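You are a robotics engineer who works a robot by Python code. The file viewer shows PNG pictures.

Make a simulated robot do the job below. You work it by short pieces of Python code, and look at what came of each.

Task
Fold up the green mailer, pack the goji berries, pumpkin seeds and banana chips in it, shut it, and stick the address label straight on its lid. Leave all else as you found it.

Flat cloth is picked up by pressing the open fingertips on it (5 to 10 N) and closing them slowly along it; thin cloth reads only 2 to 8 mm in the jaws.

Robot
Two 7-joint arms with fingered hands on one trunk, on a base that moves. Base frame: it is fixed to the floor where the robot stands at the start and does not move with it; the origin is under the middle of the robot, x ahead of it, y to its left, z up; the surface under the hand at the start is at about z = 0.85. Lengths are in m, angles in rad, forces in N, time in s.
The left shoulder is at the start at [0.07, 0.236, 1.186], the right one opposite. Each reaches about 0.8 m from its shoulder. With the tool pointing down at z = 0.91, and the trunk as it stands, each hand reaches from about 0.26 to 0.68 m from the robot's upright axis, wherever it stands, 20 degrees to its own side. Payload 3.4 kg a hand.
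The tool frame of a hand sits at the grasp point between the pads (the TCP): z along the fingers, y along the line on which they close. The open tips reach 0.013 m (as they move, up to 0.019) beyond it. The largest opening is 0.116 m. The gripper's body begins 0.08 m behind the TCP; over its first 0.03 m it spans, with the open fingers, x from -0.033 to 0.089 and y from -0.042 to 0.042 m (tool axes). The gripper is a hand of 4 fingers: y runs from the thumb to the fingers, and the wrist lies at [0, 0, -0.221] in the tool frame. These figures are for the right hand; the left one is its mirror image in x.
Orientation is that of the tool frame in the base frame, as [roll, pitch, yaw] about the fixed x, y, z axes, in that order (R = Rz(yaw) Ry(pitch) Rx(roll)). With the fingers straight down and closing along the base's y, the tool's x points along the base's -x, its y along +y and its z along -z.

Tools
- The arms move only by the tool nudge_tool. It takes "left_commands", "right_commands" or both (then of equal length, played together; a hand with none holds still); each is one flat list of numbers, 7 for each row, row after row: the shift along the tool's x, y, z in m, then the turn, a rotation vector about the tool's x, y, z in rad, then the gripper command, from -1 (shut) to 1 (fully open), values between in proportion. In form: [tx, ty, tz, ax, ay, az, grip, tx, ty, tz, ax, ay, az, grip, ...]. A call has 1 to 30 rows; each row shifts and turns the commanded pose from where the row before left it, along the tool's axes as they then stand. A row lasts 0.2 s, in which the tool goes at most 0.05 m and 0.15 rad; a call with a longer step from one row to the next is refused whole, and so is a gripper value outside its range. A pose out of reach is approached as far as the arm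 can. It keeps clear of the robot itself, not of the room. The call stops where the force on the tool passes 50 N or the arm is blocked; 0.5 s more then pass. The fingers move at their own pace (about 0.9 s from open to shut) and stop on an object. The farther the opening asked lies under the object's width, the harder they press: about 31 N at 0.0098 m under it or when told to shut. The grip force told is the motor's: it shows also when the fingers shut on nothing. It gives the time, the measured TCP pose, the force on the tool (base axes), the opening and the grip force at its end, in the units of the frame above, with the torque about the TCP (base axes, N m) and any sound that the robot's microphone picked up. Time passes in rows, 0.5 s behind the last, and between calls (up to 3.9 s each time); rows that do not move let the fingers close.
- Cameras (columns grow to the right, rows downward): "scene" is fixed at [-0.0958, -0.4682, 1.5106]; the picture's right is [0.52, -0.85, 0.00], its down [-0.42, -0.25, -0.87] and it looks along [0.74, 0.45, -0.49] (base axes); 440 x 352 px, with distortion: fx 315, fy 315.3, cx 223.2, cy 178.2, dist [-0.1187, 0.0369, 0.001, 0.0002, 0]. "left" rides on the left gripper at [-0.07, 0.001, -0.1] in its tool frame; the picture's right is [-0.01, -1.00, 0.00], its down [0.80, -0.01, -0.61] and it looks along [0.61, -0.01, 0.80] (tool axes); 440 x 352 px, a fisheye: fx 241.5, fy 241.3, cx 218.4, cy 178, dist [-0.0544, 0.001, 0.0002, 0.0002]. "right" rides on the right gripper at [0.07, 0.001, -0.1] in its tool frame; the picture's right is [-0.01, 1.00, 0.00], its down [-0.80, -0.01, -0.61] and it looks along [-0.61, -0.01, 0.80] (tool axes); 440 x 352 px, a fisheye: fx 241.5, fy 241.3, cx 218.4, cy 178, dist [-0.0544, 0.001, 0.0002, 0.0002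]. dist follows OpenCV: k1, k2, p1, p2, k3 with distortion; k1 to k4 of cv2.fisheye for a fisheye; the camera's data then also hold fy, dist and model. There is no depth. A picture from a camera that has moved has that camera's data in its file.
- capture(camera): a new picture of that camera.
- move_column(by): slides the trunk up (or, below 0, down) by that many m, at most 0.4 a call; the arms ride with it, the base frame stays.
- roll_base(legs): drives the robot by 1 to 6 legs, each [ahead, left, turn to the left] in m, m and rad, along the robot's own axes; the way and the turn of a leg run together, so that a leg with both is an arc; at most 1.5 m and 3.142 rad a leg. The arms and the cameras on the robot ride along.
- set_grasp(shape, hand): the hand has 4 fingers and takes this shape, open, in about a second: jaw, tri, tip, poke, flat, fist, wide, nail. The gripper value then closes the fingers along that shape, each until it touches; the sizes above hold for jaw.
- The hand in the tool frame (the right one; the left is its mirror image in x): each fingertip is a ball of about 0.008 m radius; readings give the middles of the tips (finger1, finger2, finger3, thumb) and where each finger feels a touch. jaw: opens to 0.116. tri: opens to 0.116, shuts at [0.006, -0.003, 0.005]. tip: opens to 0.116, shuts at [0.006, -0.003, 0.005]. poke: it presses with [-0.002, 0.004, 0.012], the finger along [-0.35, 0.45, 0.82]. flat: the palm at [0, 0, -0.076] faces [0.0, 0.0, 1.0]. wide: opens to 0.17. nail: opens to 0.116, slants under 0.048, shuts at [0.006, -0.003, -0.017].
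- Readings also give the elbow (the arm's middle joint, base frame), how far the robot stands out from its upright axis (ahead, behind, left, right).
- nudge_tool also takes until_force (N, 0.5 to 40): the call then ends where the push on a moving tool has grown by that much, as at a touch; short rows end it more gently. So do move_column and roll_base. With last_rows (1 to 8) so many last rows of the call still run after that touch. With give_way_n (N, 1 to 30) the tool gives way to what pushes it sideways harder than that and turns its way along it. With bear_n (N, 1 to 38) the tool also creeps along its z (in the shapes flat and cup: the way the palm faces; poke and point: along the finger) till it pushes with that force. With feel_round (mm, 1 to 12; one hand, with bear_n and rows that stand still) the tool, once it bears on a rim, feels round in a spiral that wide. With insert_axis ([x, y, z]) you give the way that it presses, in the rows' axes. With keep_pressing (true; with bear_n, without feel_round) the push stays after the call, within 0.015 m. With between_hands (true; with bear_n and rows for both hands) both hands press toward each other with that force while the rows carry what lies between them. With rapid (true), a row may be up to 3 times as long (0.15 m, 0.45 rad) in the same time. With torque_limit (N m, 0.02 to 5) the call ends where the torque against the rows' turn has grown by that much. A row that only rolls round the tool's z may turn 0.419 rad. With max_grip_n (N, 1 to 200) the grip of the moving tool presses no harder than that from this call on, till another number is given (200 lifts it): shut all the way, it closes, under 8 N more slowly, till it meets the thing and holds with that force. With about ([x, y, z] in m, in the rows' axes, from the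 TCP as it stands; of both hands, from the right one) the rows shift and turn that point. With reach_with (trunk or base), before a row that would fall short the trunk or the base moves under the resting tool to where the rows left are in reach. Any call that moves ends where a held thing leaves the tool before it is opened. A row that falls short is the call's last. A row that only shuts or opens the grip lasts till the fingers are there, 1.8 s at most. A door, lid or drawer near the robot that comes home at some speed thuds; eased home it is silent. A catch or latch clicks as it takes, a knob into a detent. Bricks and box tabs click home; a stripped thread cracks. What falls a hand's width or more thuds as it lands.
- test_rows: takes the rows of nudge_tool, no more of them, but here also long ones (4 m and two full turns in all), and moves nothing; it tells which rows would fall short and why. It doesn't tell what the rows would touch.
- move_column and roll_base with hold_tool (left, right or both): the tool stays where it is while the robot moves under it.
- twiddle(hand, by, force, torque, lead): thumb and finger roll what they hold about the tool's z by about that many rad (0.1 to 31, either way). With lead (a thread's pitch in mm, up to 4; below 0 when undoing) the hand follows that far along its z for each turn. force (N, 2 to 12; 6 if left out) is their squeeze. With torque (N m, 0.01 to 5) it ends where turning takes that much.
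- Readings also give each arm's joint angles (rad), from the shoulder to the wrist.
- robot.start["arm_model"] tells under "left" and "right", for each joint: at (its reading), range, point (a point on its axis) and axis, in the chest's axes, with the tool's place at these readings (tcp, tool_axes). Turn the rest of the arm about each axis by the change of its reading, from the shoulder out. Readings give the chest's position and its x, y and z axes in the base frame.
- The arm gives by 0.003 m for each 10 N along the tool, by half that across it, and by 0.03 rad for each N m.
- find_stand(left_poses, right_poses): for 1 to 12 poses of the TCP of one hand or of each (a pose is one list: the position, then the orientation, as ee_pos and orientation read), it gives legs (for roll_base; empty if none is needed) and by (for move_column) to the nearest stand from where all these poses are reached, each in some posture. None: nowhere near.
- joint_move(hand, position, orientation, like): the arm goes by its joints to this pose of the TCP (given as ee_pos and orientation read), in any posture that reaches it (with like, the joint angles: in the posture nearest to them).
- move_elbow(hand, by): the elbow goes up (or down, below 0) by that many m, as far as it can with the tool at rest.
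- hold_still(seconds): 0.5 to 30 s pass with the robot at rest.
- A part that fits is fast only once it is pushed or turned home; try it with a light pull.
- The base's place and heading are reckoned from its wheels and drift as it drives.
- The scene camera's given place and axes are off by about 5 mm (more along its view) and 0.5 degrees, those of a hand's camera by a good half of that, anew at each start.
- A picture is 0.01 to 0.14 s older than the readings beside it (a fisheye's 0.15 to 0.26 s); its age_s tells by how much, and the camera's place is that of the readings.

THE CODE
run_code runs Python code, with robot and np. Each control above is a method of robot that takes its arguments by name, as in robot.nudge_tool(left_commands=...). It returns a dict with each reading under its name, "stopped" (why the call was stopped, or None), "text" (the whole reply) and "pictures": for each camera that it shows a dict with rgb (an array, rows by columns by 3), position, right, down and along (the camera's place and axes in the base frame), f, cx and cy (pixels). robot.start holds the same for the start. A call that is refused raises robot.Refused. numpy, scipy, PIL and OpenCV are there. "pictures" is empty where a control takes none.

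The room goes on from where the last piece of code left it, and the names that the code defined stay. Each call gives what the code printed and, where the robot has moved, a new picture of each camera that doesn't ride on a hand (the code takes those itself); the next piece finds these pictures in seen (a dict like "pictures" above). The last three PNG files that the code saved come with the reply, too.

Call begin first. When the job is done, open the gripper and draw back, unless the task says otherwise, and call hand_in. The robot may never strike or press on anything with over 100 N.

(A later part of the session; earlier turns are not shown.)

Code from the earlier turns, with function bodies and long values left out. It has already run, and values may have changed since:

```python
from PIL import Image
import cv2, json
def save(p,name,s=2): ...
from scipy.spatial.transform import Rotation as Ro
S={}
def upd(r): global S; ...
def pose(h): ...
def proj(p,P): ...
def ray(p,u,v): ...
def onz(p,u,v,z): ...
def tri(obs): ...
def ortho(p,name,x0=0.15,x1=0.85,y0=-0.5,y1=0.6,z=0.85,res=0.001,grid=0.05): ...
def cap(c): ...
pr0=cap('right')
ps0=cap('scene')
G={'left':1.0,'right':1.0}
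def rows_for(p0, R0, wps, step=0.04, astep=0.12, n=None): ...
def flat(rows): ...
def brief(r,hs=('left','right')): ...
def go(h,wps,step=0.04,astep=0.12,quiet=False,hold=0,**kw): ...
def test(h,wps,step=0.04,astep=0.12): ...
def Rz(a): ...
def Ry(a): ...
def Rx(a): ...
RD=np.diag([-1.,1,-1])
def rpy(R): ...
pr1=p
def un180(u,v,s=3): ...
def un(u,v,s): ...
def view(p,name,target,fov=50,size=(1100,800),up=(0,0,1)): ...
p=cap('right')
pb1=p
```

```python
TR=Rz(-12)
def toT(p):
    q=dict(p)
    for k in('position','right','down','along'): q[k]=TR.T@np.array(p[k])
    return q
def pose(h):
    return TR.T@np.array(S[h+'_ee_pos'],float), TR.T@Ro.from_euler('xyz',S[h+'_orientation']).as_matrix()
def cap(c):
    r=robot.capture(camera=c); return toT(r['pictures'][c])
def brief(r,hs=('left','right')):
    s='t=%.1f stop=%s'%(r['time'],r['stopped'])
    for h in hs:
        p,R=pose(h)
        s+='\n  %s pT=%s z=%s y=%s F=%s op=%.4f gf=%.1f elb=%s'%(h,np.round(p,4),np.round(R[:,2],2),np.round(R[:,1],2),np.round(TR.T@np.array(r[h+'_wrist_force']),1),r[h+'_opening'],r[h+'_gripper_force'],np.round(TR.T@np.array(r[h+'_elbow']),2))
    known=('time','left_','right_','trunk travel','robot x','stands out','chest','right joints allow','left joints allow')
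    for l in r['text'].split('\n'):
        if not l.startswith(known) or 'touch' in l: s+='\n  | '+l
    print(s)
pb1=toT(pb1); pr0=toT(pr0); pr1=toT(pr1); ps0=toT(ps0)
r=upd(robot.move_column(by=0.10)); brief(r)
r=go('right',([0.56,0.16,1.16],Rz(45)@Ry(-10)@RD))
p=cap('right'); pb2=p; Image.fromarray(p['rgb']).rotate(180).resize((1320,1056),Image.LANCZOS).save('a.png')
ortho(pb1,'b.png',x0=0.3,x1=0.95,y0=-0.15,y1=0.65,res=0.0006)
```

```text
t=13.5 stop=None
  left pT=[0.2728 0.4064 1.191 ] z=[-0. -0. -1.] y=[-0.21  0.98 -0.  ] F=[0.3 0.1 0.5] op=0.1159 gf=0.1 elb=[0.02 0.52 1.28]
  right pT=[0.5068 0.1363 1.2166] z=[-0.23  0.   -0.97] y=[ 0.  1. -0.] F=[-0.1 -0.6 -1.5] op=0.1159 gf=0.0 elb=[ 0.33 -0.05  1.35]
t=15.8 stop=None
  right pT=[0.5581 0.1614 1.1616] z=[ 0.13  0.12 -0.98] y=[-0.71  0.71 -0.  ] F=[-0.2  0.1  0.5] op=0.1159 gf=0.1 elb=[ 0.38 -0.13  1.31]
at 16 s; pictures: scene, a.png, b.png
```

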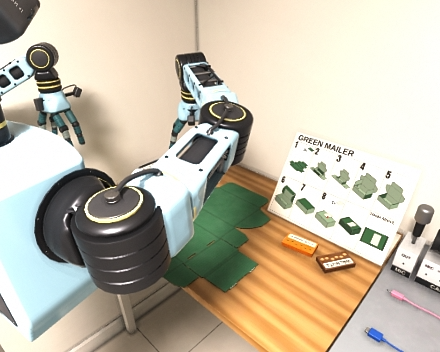

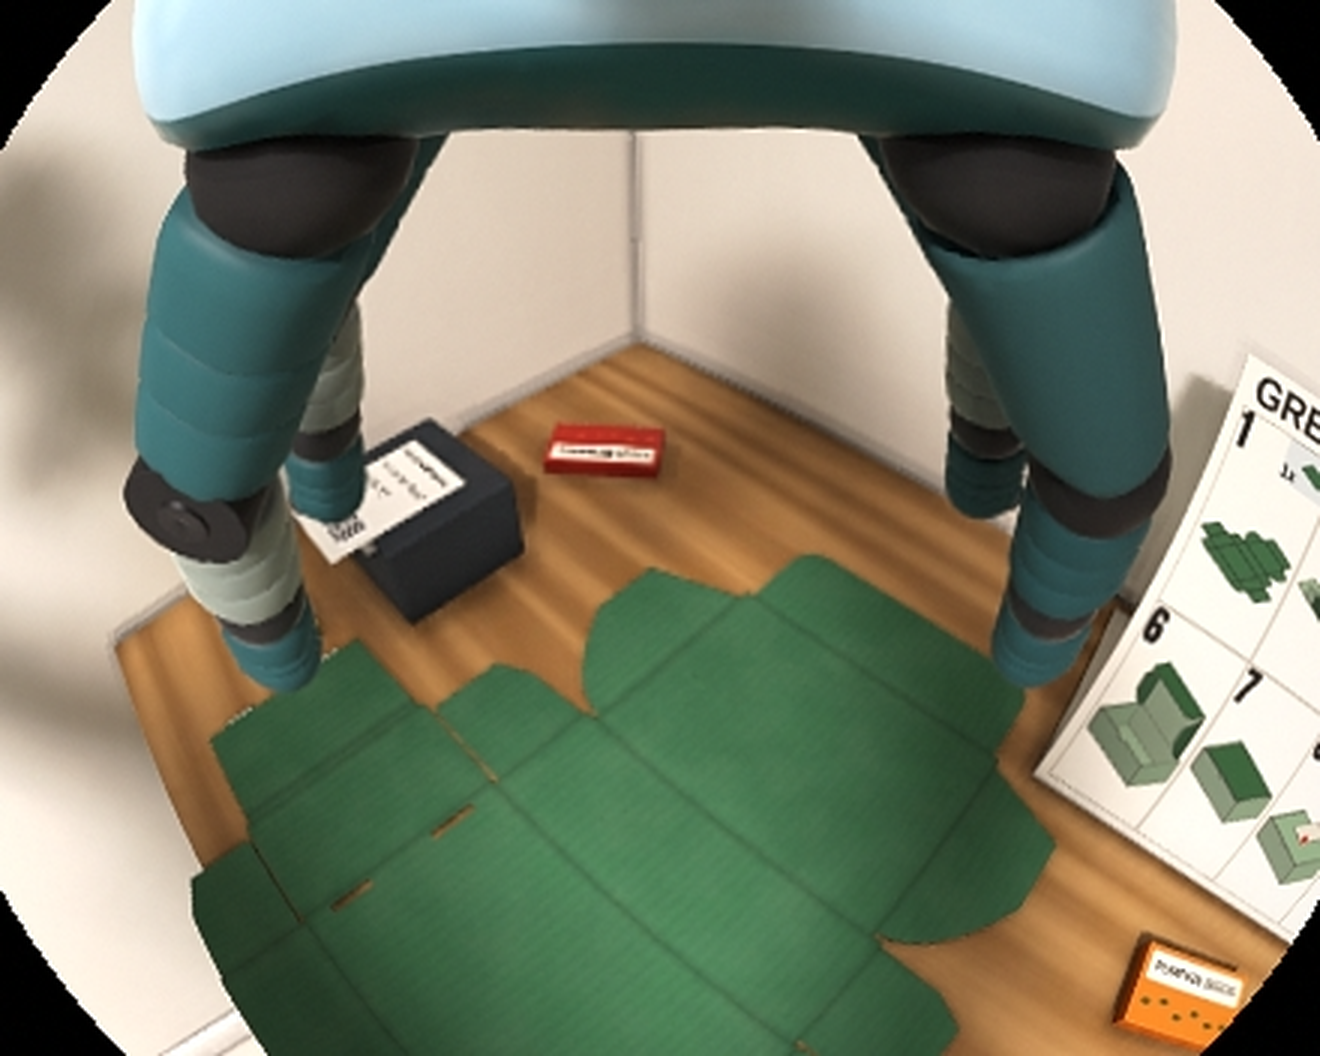

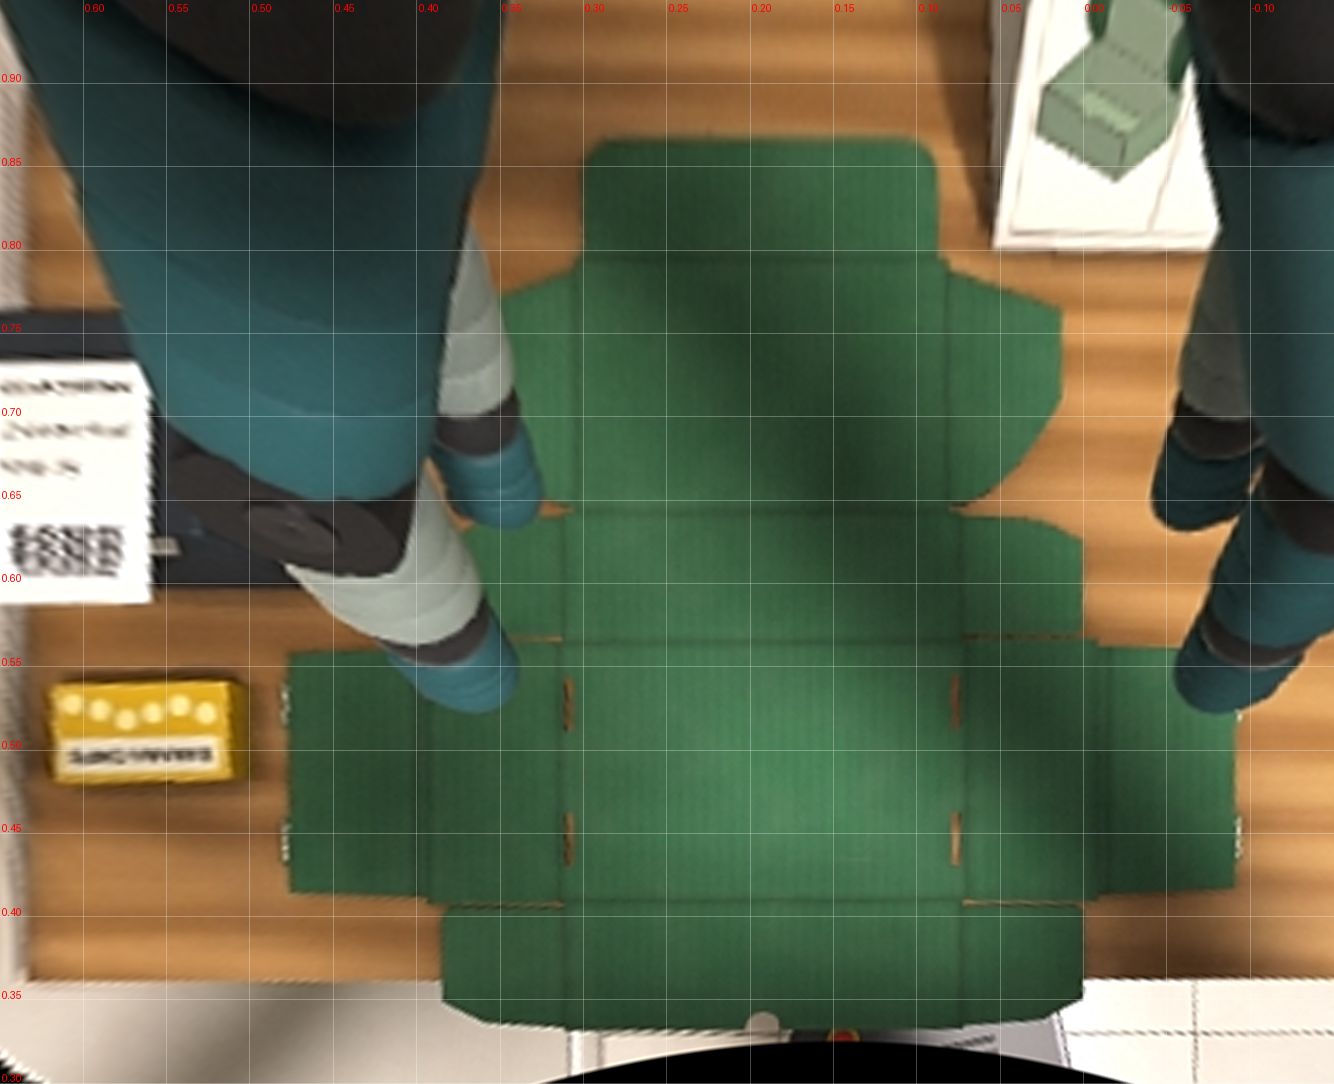

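```python
X=onz(pb2,*un180(605,452),0.868); print(X)
r=go('right',([0.64,0.26,1.05],Rz(45)@Ry(-30)@RD))
p=cap('right'); pb3=p; view(p,'a.png',X,30,size=(700,500))
Image.fromarray(p['rgb']).rotate(180).resize((1320,1056),Image.LANCZOS).save('b.png')
p=cap('left'); save(p,'c.png')
```

```text
[0.8152 0.4845 0.868 ]
t=17.5 stop=None
  right pT=[0.6244 0.2393 1.0731] z=[ 0.31  0.31 -0.9 ] y=[-0.71  0.71  0.01] F=[ 0.1 -0.9 -0.9] op=0.1159 gf=0.0 elb=[ 0.33 -0.04  1.28]
  | right hand out of reach, approached as far as the arm can: row 5 (row 5: joint 2 at its end (1 is at the shoulder); short by 0.037 m and 0.07 rad)
at 17 s; pictures: scene, a.png, b.png, c.png
```

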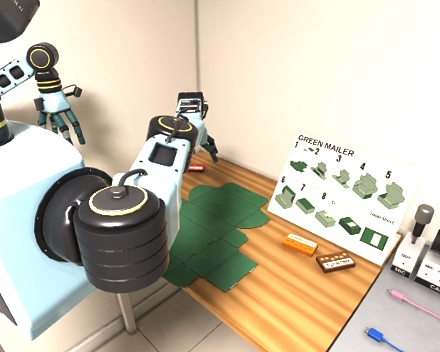

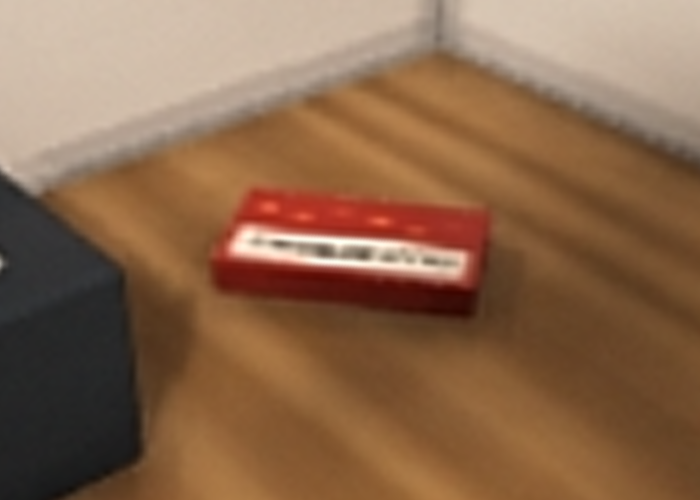

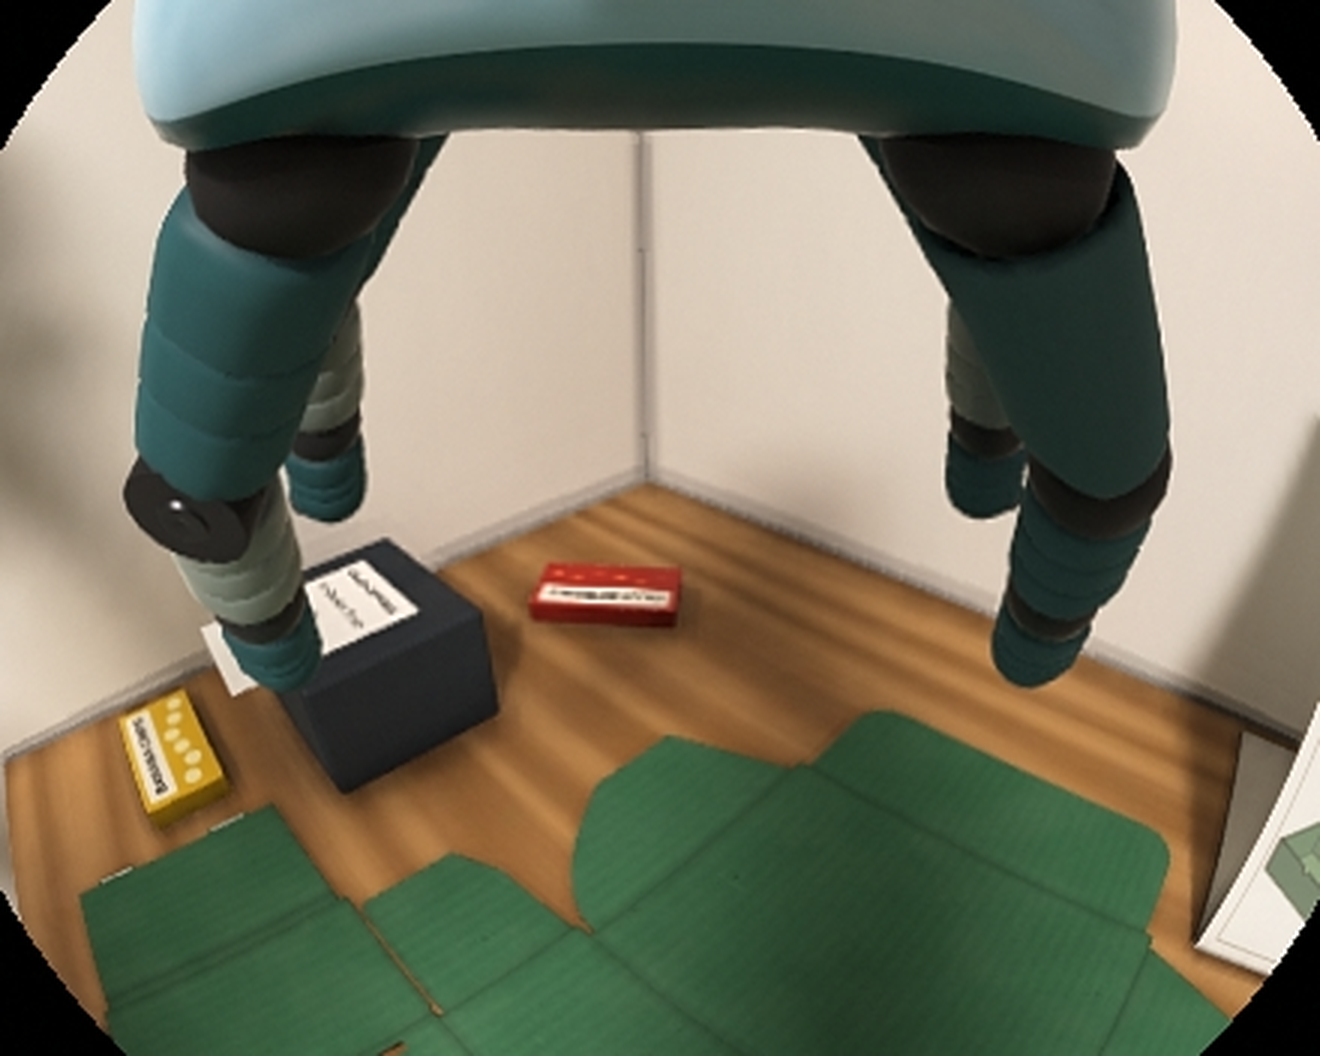

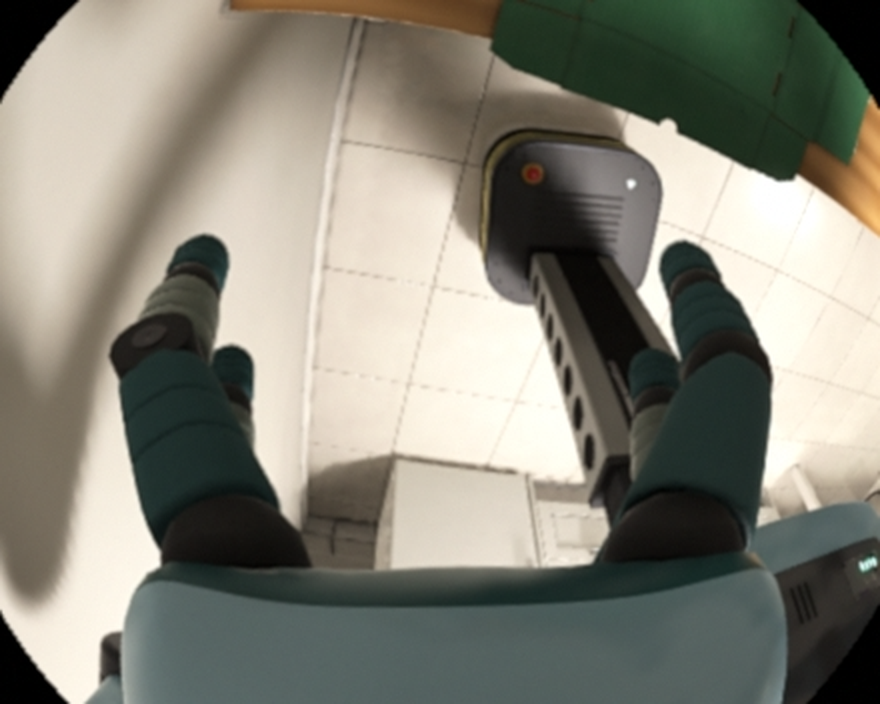

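```python
AM=robot.start['arm_model']
def chest():
    return TR.T@np.array(S['chest position']), TR.T@np.array(S['chest axes']).T
def fk(h,q,ch=None):
    m=AM[h]; R=np.eye(3); t=np.zeros(3); pts=[]; axs=[]
    for i in range(7):
        a=np.array(m['axis'][i]); a/=np.linalg.norm(a); c=np.array(m['point'][i])
        pts.append(R@c+t); axs.append(R@a)
        Ri=Ro.from_rotvec(a*(q[i]-m['at'][i])).as_matrix()
        t=t+R@(c-Ri@c); R=R@Ri
    p=R@np.array(m['tcp'])+t; Rt=R@np.array(m['tool_axes']).T
    cp,cR=ch if ch is not None else chest()
    return cR@p+cp,cR@Rt,np.array(pts)@cR.T+cp,np.array(axs)@cR.T
for h in('left','right'):
    p,R,pts,_=fk(h,S[h+'_joint angles']); print(p,pose(h)[0]); print(np.abs(R-pose(h)[1]).max()); print(pts)
r=go('right',([0.42,-0.05,1.10],Rz(45)@Ry(-30)@RD))
r=go('left',[([0.42,0.33,1.12],RD),([0.52,0.25,1.02],RD)])
print(S['left_joint angles'],S['right_joint angles'])
```

```text
[0.2693 0.404  1.1941] [0.2734 0.4074 1.1923]
0.002249489557184913
[[0.0329 0.1805 1.2891]
 [0.019  0.2459 1.289 ]
 [0.0123 0.3274 1.2826]
 [0.0221 0.5207 1.2809]
 [0.1096 0.5006 1.3277]
 [0.2695 0.4041 1.4155]
 [0.2694 0.4041 1.3605]]
[0.6204 0.2363 1.0752] [0.6244 0.2393 1.0731]
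0.0009336023724655362
[[ 0.1033 -0.1505  1.2892]
 [ 0.1172 -0.216   1.2894]
 [ 0.1838 -0.1684  1.2848]
 [ 0.3238 -0.0346  1.282 ]
 [ 0.4105  0.0171  1.274 ]
 [ 0.5523  0.167   1.2742]
 [ 0.5692  0.1842  1.2247]]
t=20.2 stop=None
  right pT=[ 0.419  -0.0554  1.1022] z=[ 0.35  0.35 -0.87] y=[-0.71  0.7  -0.  ] F=[0.2 0.  0.2] op=0.1159 gf=0.1 elb=[ 0.29 -0.43  1.28]
t=22.9 stop=None
  left pT=[0.5222 0.2468 1.0194] z=[ 0.    0.01 -1.  ] y=[0.   1.   0.01] F=[-0.8 -0.2  0.9] op=0.1159 gf=0.0 elb=[0.25 0.39 1.23]
[1.319, 0.44, -1.318, 1.26, 1.304, -1.634, 2.143] [1.438, 1.23, -1.407, 2.517, 1.225, -1.239, -0.819]
at 23 s; pictures: scene
```

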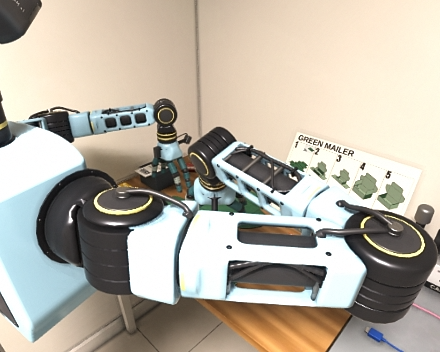

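```python
r=go('left',([0.52,0.25,1.02],Rz(62)@RD,-1))
r=go('right',([0.46,0.13,1.02],Rz(62)@Ry(-45)@RD))
ims=[]
def shot():
    p=cap('right'); pl,Rl=pose('left'); im=view(p,None,pl+[0,0,0.04],50,size=(520,520)); ims.append(im); print(S['left_shape'],S['left_opening'],S['left_fingertips'])
shot()
r=upd(robot.set_grasp(shape='nail',hand='left')); G['left']=1
r=go('left',(pose('left')[0],None,-0.25),hold=3); shot()
r=go('left',(pose('left')[0],None,-1),hold=3); shot()
r=upd(robot.set_grasp(shape='poke',hand='left')); G['left']=1; shot()
r=upd(robot.set_grasp(shape='flat',hand='left')); shot()
r=upd(robot.set_grasp(shape='tip',hand='left')); r=go('left',(pose('left')[0],None,-1),hold=3); shot()
def tile(ims,name,nc=3):
    w,h=ims[0].size; nr=(len(ims)+nc-1)//nc; T=Image.new('RGB',(w*nc,h*nr))
    for i,im in enumerate(ims): T.paste(im,((i%nc)*w,(i//nc)*h))
    T.save(name)
tile(ims,'a.png')
```

```text
t=26.5 stop=None
  left pT=[0.5163 0.2513 1.0229] z=[-0. -0. -1.] y=[-0.88  0.47  0.  ] F=[ 0.5 -0.9  0.2] op=0.0191 gf=0.1 elb=[0.24 0.34 1.15]
t=28.5 stop=None
  right pT=[0.4587 0.1364 1.023 ] z=[ 0.33  0.62 -0.71] y=[-0.88  0.47  0.  ] F=[ 0.1  0.  -0.1] op=0.1159 gf=0.1 elb=[ 0.37 -0.3   1.21]
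jaw 0.0001 [[-0.0188, 0.0068, 0.0049], [0.0187, 0.004, 0.0044], [0.0192, -0.005, 0.0044], [-0.0187, -0.0016, 0.0031]]
t=31.6 stop=None
  left pT=[0.5172 0.2512 1.0227] z=[-0. -0. -1.] y=[-0.88  0.47  0.  ] F=[ 0.4 -0.3  0.8] op=0.0426 gf=0.1 elb=[0.24 0.34 1.15]
nail 0.0426 [[-0.0187, 0.0266, -0.015], [0.0189, 0.0274, -0.0157], [0.0182, -0.0271, -0.0145], [-0.0182, -0.0265, -0.0155]]
t=34.1 stop=None
  left pT=[0.5172 0.2512 1.0227] z=[-0. -0. -1.] y=[-0.88  0.47  0.  ] F=[-0.1 -0.3  0.1] op=0.0000 gf=31.2 elb=[0.24 0.34 1.15]
nail 0.0 [[-0.0189, 0.006, -0.0182], [0.0189, 0.0049, -0.0188], [0.0191, -0.0046, -0.0184], [-0.0192, -0.0024, -0.019]]
poke 0.0 [[-0.0187, 0.0125, -0.0187], [0.0187, 0.0116, -0.0201], [0.0192, -0.0122, -0.0177], [-0.0022, 0.0021, 0.006]]
flat 0.0 [[-0.0194, 0.0176, 0.014], [0.0191, 0.0109, 0.0131], [0.0186, -0.0116, 0.0128], [-0.0087, 0.0178, 0.0026]]
t=42.6 stop=None
  left pT=[0.5172 0.2512 1.0227] z=[-0. -0. -1.] y=[-0.88  0.47  0.  ] F=[0.1 0.7 0.2] op=0.0000 gf=30.8 elb=[0.24 0.34 1.15]
tip 0.0 [[-0.0191, 0.0055, 0.0051], [0.0198, 0.006, 0.0038], [0.0186, -0.0037, 0.0036], [-0.0192, -0.002, 0.0028]]
at 43 s; pictures: scene, a.png
```

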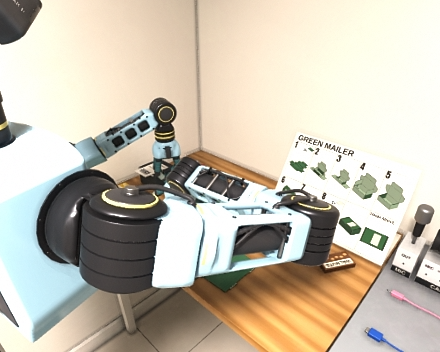

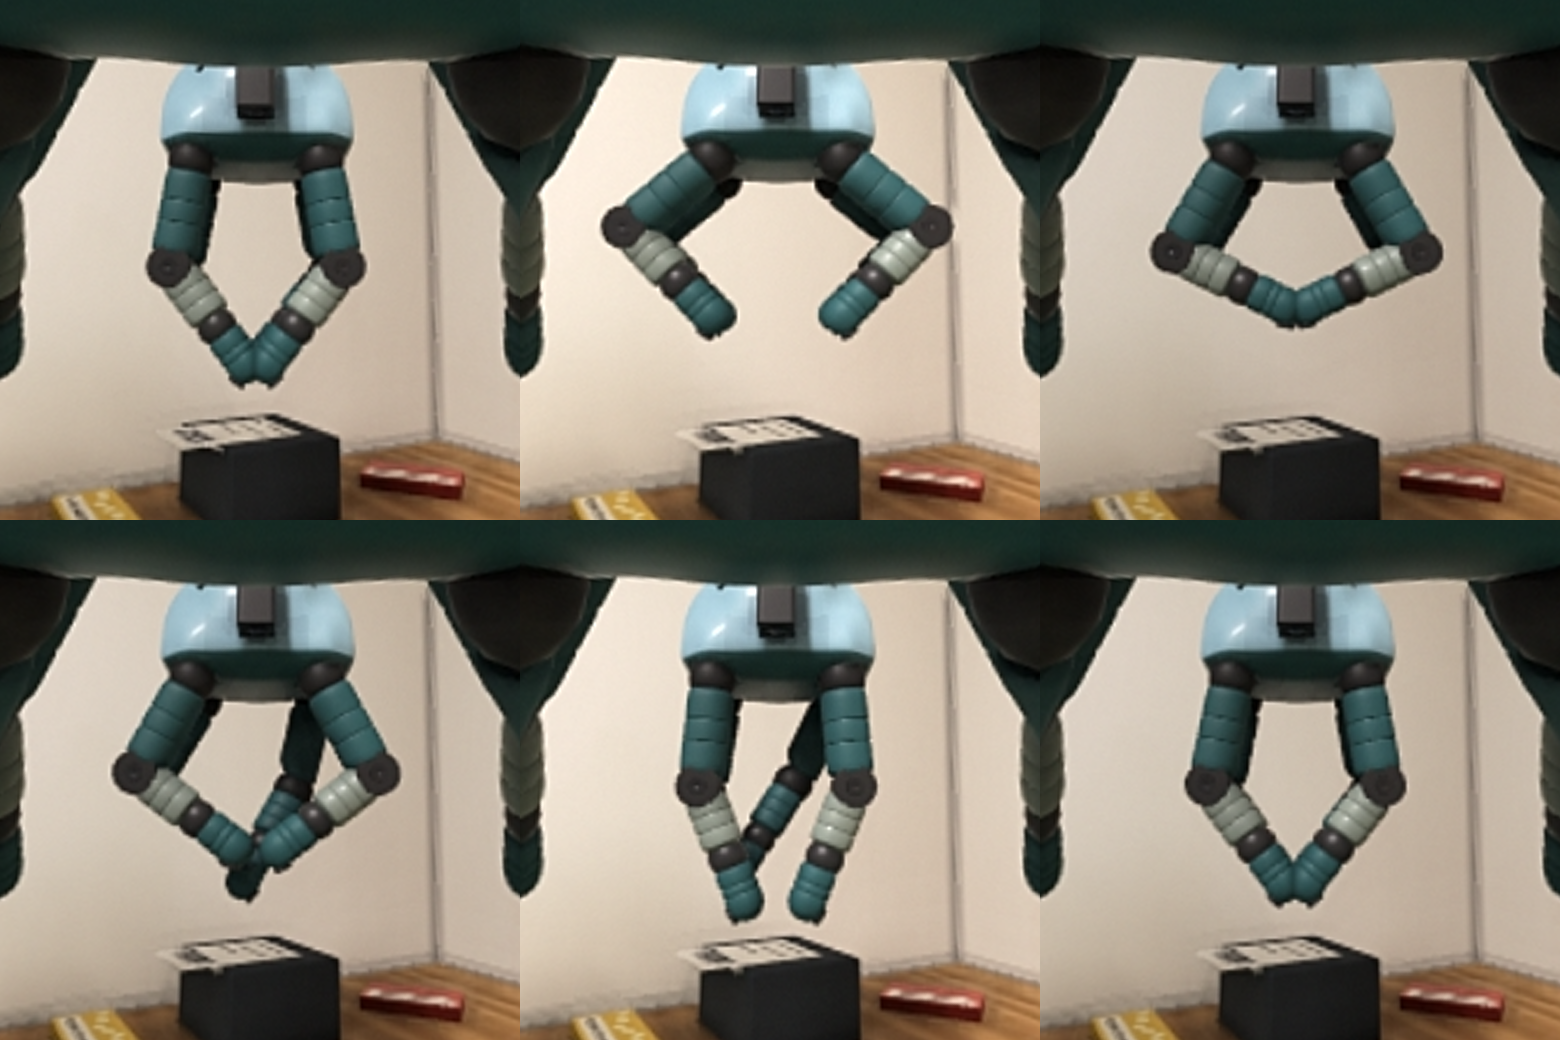

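```python
r=go('right',([0.38,-0.05,1.03],Rz(40)@Ry(-45)@RD,-1))
r=upd(robot.set_grasp(shape='jaw',hand='left')); G['left']=1
r=go('left',([0.525,0.205,0.95],RD,1))
pl=cap('left'); ortho(pl,'a.png',x0=0.3,x1=0.65,y0=-0.05,y1=0.45,res=0.0005)
r=go('left',([0.525,0.205,0.885],RD,1))
r=go('left',([0.525,0.205,0.855],RD,1),step=0.003,until_force=3)
print(r['text'])
```

```text
t=44.3 stop=None
  right pT=[0.4053 0.0069 1.0243] z=[ 0.48  0.52 -0.7 ] y=[-0.73  0.68  0.  ] F=[-0.3  0.   0.4] op=0.0800 gf=0.0 elb=[ 0.3  -0.41  1.21]
  | right hand out of reach, approached as far as the arm can: row 5 (row 5: joint 4 at its end (1 is at the shoulder); short by 0.028 m and 0.052 rad)
t=47.9 stop=None
  left pT=[0.5256 0.2032 0.9512] z=[ 0.  0. -1.] y=[-0.01  1.    0.  ] F=[-0.1  0.4  0.3] op=0.1161 gf=0.1 elb=[0.24 0.32 1.15]
t=49.0 stop=None
  left pT=[0.5231 0.2021 0.8848] z=[-0.  0. -1.] y=[0. 1. 0.] F=[0.7 0.  0.2] op=0.1161 gf=0.1 elb=[0.23 0.31 1.13]
t=51.4 stop=stopped in row 10 (left hand): the force on the tool changed by as much as was asked; the commanded pose now lies on the row's line, as far along as the tool got
  left pT=[0.5271 0.2079 0.8651] z=[ 0.   -0.01 -1.  ] y=[-0.    1.   -0.01] F=[-0.3 -0.9  1.5] op=0.1161 gf=0.1 elb=[0.23 0.3  1.13]
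  | left_touch: [[-0.0186, 0.0665, 0.0114], [0.0186, 0.0659, 0.0123], -, -]
  | stopped in row 10 (left hand): the force on the tool changed by as much as was asked; the commanded pose now lies on the row's line, as far along as the tool got
time: 51.4
left_ee_pos: [0.5588, 0.0938, 0.8651]
left_orientation: [-3.135, 0.002, 2.934]
left_wrist_force: [-0.5, -0.8, 1.5]
left_torque: [0.04, 0.01, 0.05]
left_opening: 0.1161
left_gripper_force: 0.1
left_shape: jaw
left_fingertips: [[-0.0192, 0.0666, 0.0053], [0.0186, 0.0667, 0.0047], [0.0184, -0.0663, 0.0045], [-0.019, -0.0659, 0.0047]]
left_touch: [[-0.0186, 0.0665, 0.0114], [0.0186, 0.0659, 0.0123], -, -]
left_joint angles: [0.887, 0.119, -0.916, 0.908, 0.728, -1.503, 1.943]
left_elbow: [0.2919, 0.2443, 1.1267]
right_ee_pos: [0.3975, -0.0779, 1.0243]
right_orientation: [3.138, 0.79, -2.533]
right_wrist_force: [0.4, 0.4, -0.4]
right_torque: [-0.02, 0.02, -0.05]
right_opening: 0.0
right_gripper_force: 30.8
right_shape: jaw
right_fingertips: [[0.0193, 0.0055, 0.0051], [-0.0185, 0.0057, 0.0041], [-0.0187, -0.0051, 0.0045], [0.0188, -0.0029, 0.0038]]
right_joint angles: [1.068, 1.087, -1.569, 2.517, 0.408, -1.019, -0.52]
right_elbow: [0.2026, -0.4651, 1.2158]
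left joints allow a turn about the tool's z of: [5.061, -1.396]
trunk travel left (down, up): [-0.795, 0.145]
robot x, y, heading: [0.001, -0.0004, 0.002]
stands out: [0.654, 0.263, 0.323, 0.526]
chest position: [0.0036, -0.0012, 1.2882]
chest axes: [[1.0, 0.0, -0.0024], [0.0, 1.0, 0.0008], [0.0024, -0.0008, 1.0]]
stopped in row 10 (left hand): the force on the tool changed by as much as was asked; the commanded pose now lies on the row's line, as far along as the tool got
at 51 s; pictures: scene, a.png
```

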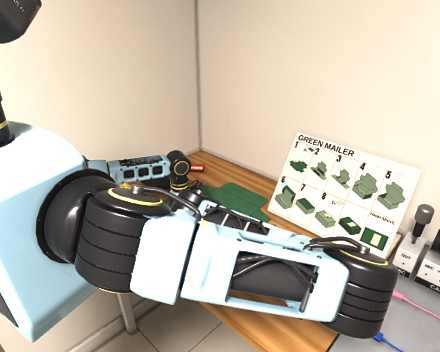

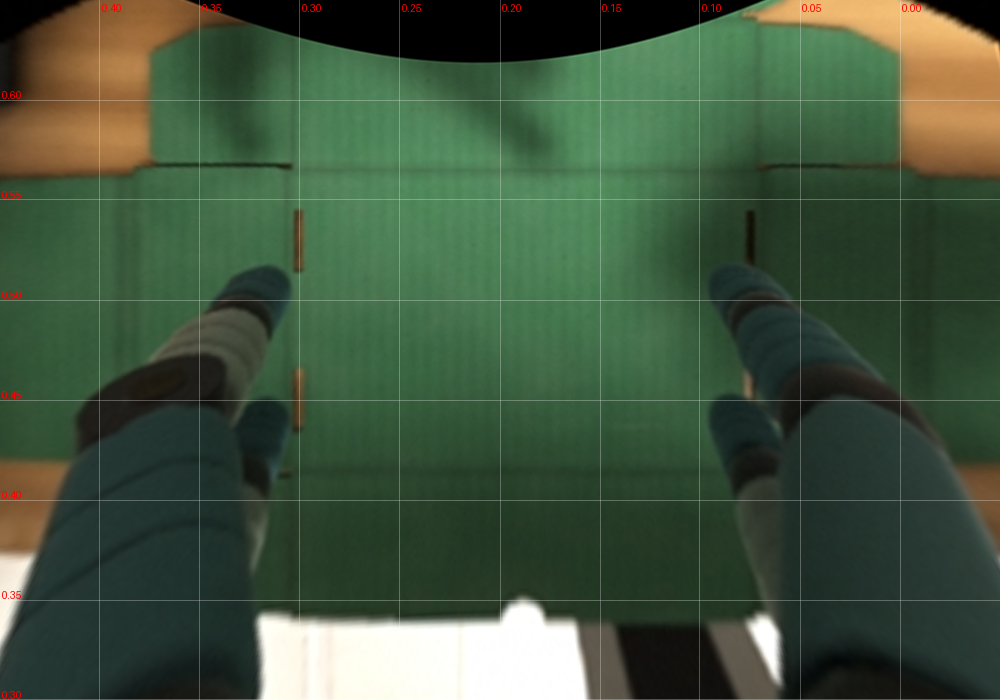

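```python
def press(h,n,rows=4,keep=True):
    r=upd(robot.nudge_tool(**{h+'_commands':[0,0,0,0,0,0,G[h]]*rows},bear_n=n,keep_pressing=keep)); brief(r,(h,)); return r
r=press('left',8)
RF=Rz(15)@Ry(-50)@RD
def tipw(R,tip,off): return np.array(tip)-R@np.array(off)
off=[-0.019,0,0.005]
def arc_front(a,rad,v=0.15): return np.array([0.411-rad*np.cos(np.radians(a)),v,0.852+rad*np.sin(np.radians(a))])
W=[([0.30,0.05,0.95],RF),(tipw(RF,[0.30,0.15,0.825],off),RF),(tipw(RF,[0.345,0.15,0.825],off),RF)]+[(tipw(RF,arc_front(a,0.064),off),RF) for a in (0,30,60,90,110)]
test('right',W)
```

```text
t=52.6 stop=None
  left pT=[0.5273 0.2083 0.8641] z=[ 0. -0. -1.] y=[ 0.  1. -0.] F=[-1.6 -1.1  8.7] op=0.1161 gf=0.0 elb=[0.24 0.3  1.13]
  | left_touch: [[-0.0192, 0.066, 0.0109], [0.019, 0.0661, 0.0111], [0.0187, -0.0657, 0.0118], [-0.0194, -0.0659, 0.0121]]
right hand would fall short: row 1 (row 1: joint 4 at its end (1 is at the shoulder); short by 0.134 m and 0.541 rad; another posture of the arm reaches the last pose; with reach_with the robot looks for a place from which the rows are in reach)
right fingertips at the last pose, as now bent (base frame): [[0.431, 0.064, 0.882], [0.454, 0.064, 0.912], [0.455, 0.054, 0.912], [0.43, 0.056, 0.884]]
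at 53 s; pictures: scene
```

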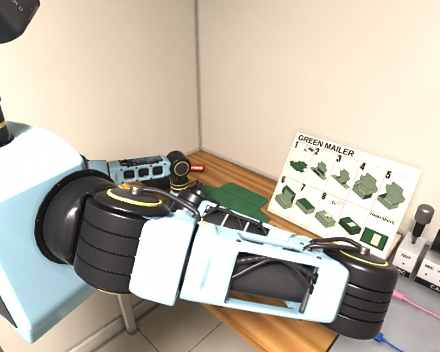

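```python
def test(h,wps,show=True):
    if isinstance(wps,tuple): wps=[wps]
    p0,R0=pose(h)
    rows=rows_for(p0,R0,[(w[0],w[1],G[h]) for w in wps],n=[1]*len(wps))
    r=robot.test_rows(**{h+'_commands':flat(rows)}); t=r['text'].split('\n')[0]
    if show: print(t)
    return t
for hd,tl in((30,40),(45,45),(0,35),(20,35)):
    RF=Rz(hd)@Ry(-tl)@RD
    W=[([0.38,-0.02,0.93],RF),(tipw(RF,[0.31,0.08,0.88],off),RF),(tipw(RF,[0.31,0.13,0.825],off),RF),(tipw(RF,[0.345,0.13,0.825],off),RF)]+[(tipw(RF,arc_front(a,0.064,0.13),off),RF) for a in (0,30,60,90,110)]
    print(hd,tl); test('right',W)
```

```text
30 40
every row is in reach
45 45
every row is in reach
0 35
every row is in reach
20 35
every row is in reach
at 53 s; pictures: scene
```

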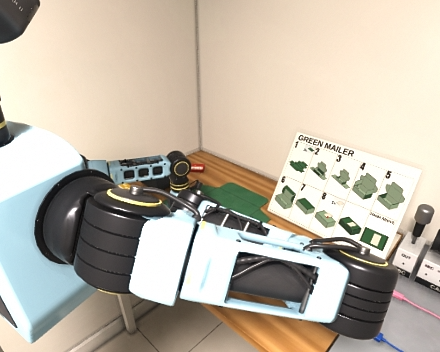

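```python
RF=Rz(12)@Ry(-40)@RD
r=go('right',[([0.38,-0.02,0.93],RF,-1),(tipw(RF,[0.30,0.08,0.89],off),RF),(tipw(RF,[0.30,0.14,0.82],off),RF)],step=0.03)
r=go('right',[(tipw(RF,[0.343,0.14,0.82],off),RF)],step=0.01,until_force=3)
p1=cap('right'); p2=cap('left'); tile([Image.fromarray(p1['rgb']).rotate(180).resize((660,528)),Image.fromarray(p2['rgb']).resize((660,528))],'a.png',2)
```

```text
t=57.2 stop=None
  right pT=[0.2845 0.1393 0.8125] z=[ 0.63  0.14 -0.77] y=[-0.21  0.98  0.  ] F=[0.5 0.1 0. ] op=0.0000 gf=31.1 elb=[ 0.25 -0.17  1.05]
  | left_touch: [[-0.0193, 0.0665, 0.011], [0.0185, 0.0659, 0.0116], [0.019, -0.0668, 0.0112], [-0.0182, -0.0665, 0.0104]]
t=59.8 stop=None
  right pT=[0.3239 0.1368 0.8113] z=[ 0.63  0.13 -0.76] y=[-0.21  0.98 -0.  ] F=[-1.  -0.4 -1. ] op=0.0000 gf=31.0 elb=[ 0.26 -0.18  1.05]
  | left_touch: [[-0.0186, 0.0666, 0.0113], [0.019, 0.0658, 0.011], [0.0188, -0.0662, 0.0114], [-0.0189, -0.0663, 0.0111]]
  | right_touch: [-, -, [-0.0269, -0.0309, -0.028], -]
at 60 s; pictures: scene, a.png
```

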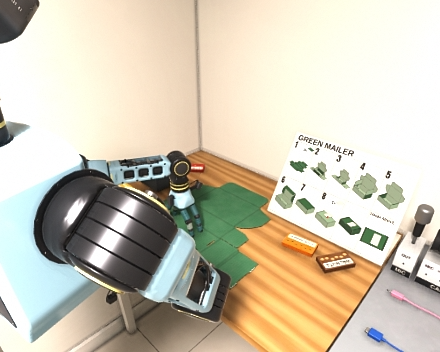

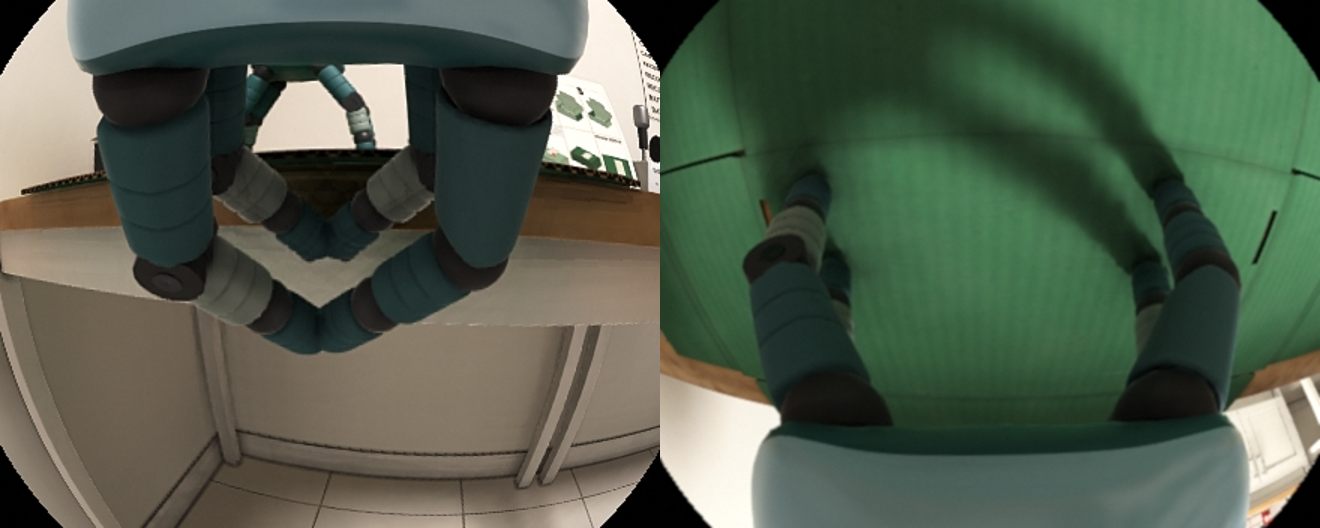

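```python
def look(name='a.png',cams=('left','right'),s=1.5):
    global PIC
    ims=[]; PIC={}
    for c in cams:
        p=cap(c); PIC[c]=p; im=Image.fromarray(p['rgb'])
        if c!='scene' and p['down'][2]>0: im=im.rotate(180)
        ims.append(im.resize((int(440*s),int(352*s)),Image.LANCZOS))
    tile(ims,name,len(ims))
for a in (0,25,50,70,82):
    r=go('right',[(tipw(RF,arc_front(a,0.066 if a<30 else 0.062,0.14),off),RF)],step=0.01,until_force=6)
    if r['stopped']: break
look()
```

```text
t=61.9 stop=None
  right pT=[0.3277 0.1363 0.8435] z=[ 0.63  0.14 -0.77] y=[-0.2   0.98  0.01] F=[-2.  -0.9 -2.1] op=0.0000 gf=31.1 elb=[ 0.27 -0.19  1.06]
  | left_touch: [[-0.018, 0.0657, 0.0118], [0.0191, 0.0655, 0.0101], [0.0189, -0.0673, 0.011], -]
  | right_touch: [-, -, [-0.0261, -0.0294, -0.0261], -]
t=63.8 stop=None
  right pT=[0.3342 0.1365 0.8694] z=[ 0.63  0.13 -0.77] y=[-0.21  0.98 -0.  ] F=[-2.5 -1.6 -3.2] op=0.0000 gf=30.9 elb=[ 0.27 -0.18  1.06]
  | left_touch: [-, [0.0203, 0.0668, 0.0108], [0.0202, -0.066, 0.0112], -]
  | right_touch: [-, -, [-0.0255, -0.027, -0.0232], -]
t=65.5 stop=None
  right pT=[0.3513 0.1354 0.8911] z=[ 0.63  0.13 -0.76] y=[-0.21  0.98 -0.01] F=[-4.2 -0.7 -2.4] op=0.0000 gf=31.2 elb=[ 0.28 -0.19  1.07]
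  | left_touch: [-, [0.0202, 0.0684, 0.0105], [0.0183, -0.0668, 0.0106], -]
  | right_touch: [-, -, [-0.0251, -0.0281, -0.0239], -]
t=67.3 stop=None
  right pT=[0.3723 0.1363 0.9025] z=[ 0.62  0.14 -0.77] y=[-0.21  0.98  0.  ] F=[-6.7 -0.7 -1.3] op=0.0000 gf=30.7 elb=[ 0.3  -0.19  1.08]
  | left_touch: [-, [0.0189, 0.0676, 0.0099], [0.0196, -0.0657, 0.0113], -]
t=68.4 stop=None
  right pT=[0.3856 0.1369 0.9051] z=[ 0.63  0.14 -0.77] y=[-0.21  0.98  0.  ] F=[-5.3 -2.7 -2.3] op=0.0000 gf=31.2 elb=[ 0.3  -0.19  1.08]
  | left_touch: [-, [0.0184, 0.066, 0.0107], [0.0184, -0.0662, 0.0116], -]
at 68 s; pictures: scene, a.png
```

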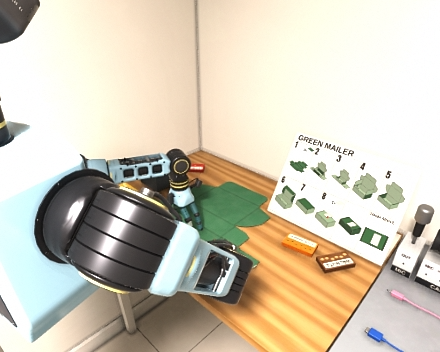

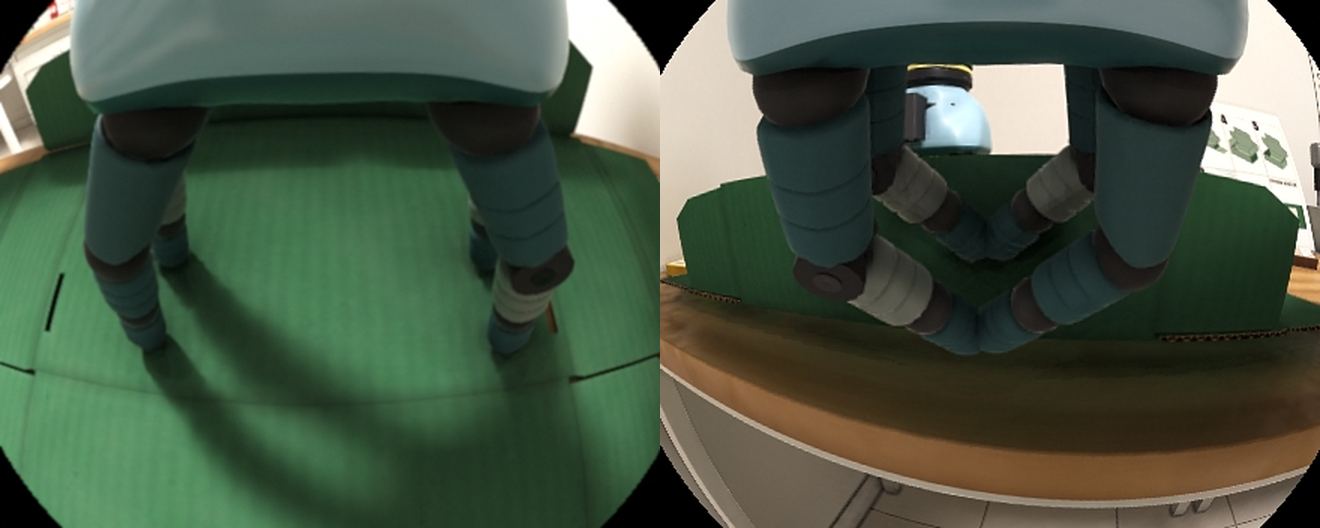

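```python
brief(r)
r=go('right',[(pose('right')[0]+[-0.05,0,0.0],RF)],step=0.01)
r=go('right',[([0.33,-0.02,0.95],RF),([0.41,-0.09,0.95],Rz(85)@Ry(-35)@RD,1)],step=0.03)
brief(r)
look()
```

```text
t=68.4 stop=None
  left pT=[0.5276 0.2087 0.8697] z=[ 0. -0. -1.] y=[ 0.  1. -0.] F=[ 4.8 -0.9  7.7] op=0.1160 gf=0.0 elb=[0.24 0.3  1.13]
  right pT=[0.3856 0.1369 0.9051] z=[ 0.63  0.14 -0.77] y=[-0.21  0.98  0.  ] F=[-5.3 -2.7 -2.3] op=0.0000 gf=31.2 elb=[ 0.3  -0.19  1.08]
  | left_touch: [-, [0.0184, 0.066, 0.0107], [0.0184, -0.0662, 0.0116], -]
t=70.0 stop=None
  right pT=[0.3359 0.1377 0.905 ] z=[ 0.64  0.14 -0.76] y=[-0.21  0.98 -0.  ] F=[-0.2 -0.1  0.5] op=0.0000 gf=30.6 elb=[ 0.29 -0.19  1.07]
  | left_touch: [[-0.0192, 0.0666, 0.0111], [0.0192, 0.0668, 0.012], [0.0191, -0.0645, 0.0121], [-0.0188, -0.0664, 0.0113]]
t=72.3 stop=None
  right pT=[ 0.34   -0.0298  0.9494] z=[ 0.59  0.23 -0.77] y=[-0.37  0.93 -0.01] F=[ 0.8  0.2 -0.3] op=0.1159 gf=0.1 elb=[ 0.29 -0.37  1.14]
  | left_touch: [[-0.019, 0.0662, 0.011], [0.0188, 0.0661, 0.0109], [0.0187, -0.0674, 0.0112], [-0.0189, -0.0662, 0.0105]]
  | right hand out of reach, approached as far as the arm can: row 8 (row 8: joint 4 at its end (1 is at the shoulder); short by 0.005 m and 0.052 rad)
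t=72.3 stop=None
  left pT=[0.5268 0.2089 0.8647] z=[ 0. -0. -1.] y=[ 0.  1. -0.] F=[-0.6  1.   7.7] op=0.1145 gf=0.0 elb=[0.24 0.3  1.13]
  right pT=[ 0.34   -0.0298  0.9494] z=[ 0.59  0.23 -0.77] y=[-0.37  0.93 -0.01] F=[ 0.8  0.2 -0.3] op=0.1159 gf=0.1 elb=[ 0.29 -0.37  1.14]
  | left_touch: [[-0.019, 0.0662, 0.011], [0.0188, 0.0661, 0.0109], [0.0187, -0.0674, 0.0112], [-0.0189, -0.0662, 0.0105]]
  | right hand out of reach, approached as far as the arm can: row 8 (row 8: joint 4 at its end (1 is at the shoulder); short by 0.005 m and 0.052 rad)
at 72 s; pictures: scene, a.png
```

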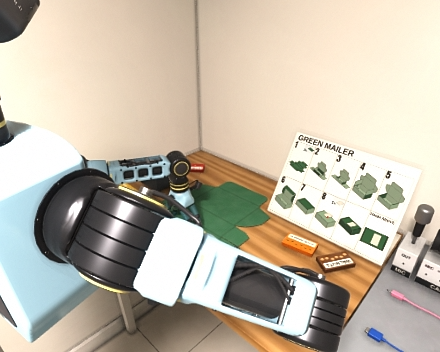

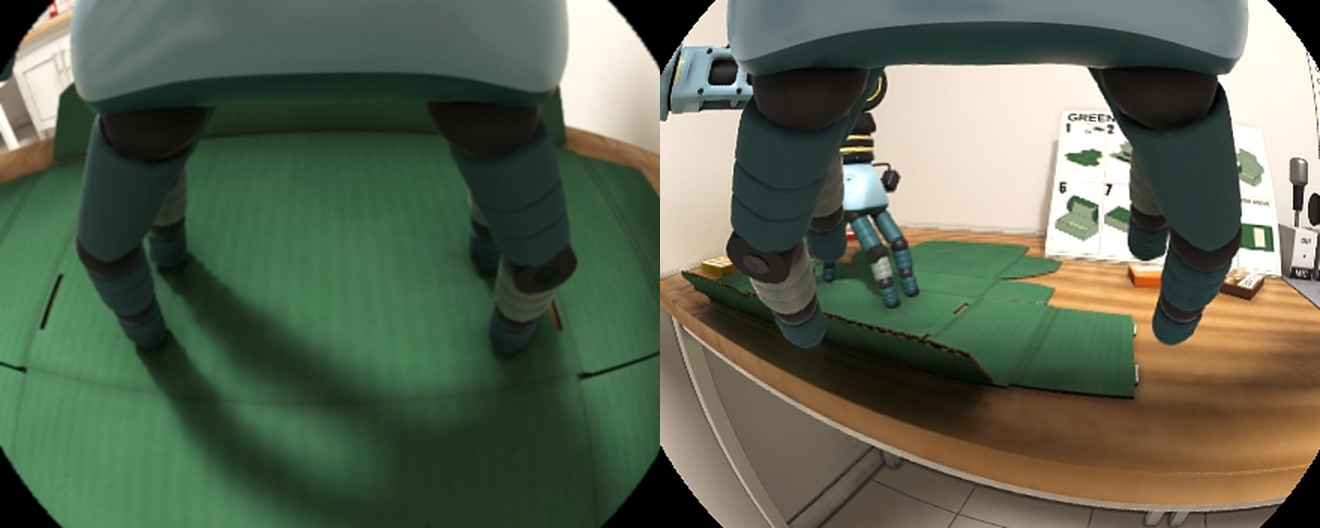

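```python
ortho(pr0,'a.png',x0=0.31,x1=0.88,y0=-0.12,y1=0.5,z=0.852,res=0.0005,grid=0.05)
ortho(pb3,'b.png',x0=0.45,x1=0.95,y0=0.05,y1=0.65,z=0.852,res=0.0005,grid=0.05)
```

```text
at 72 s; pictures: a.png, b.png
```

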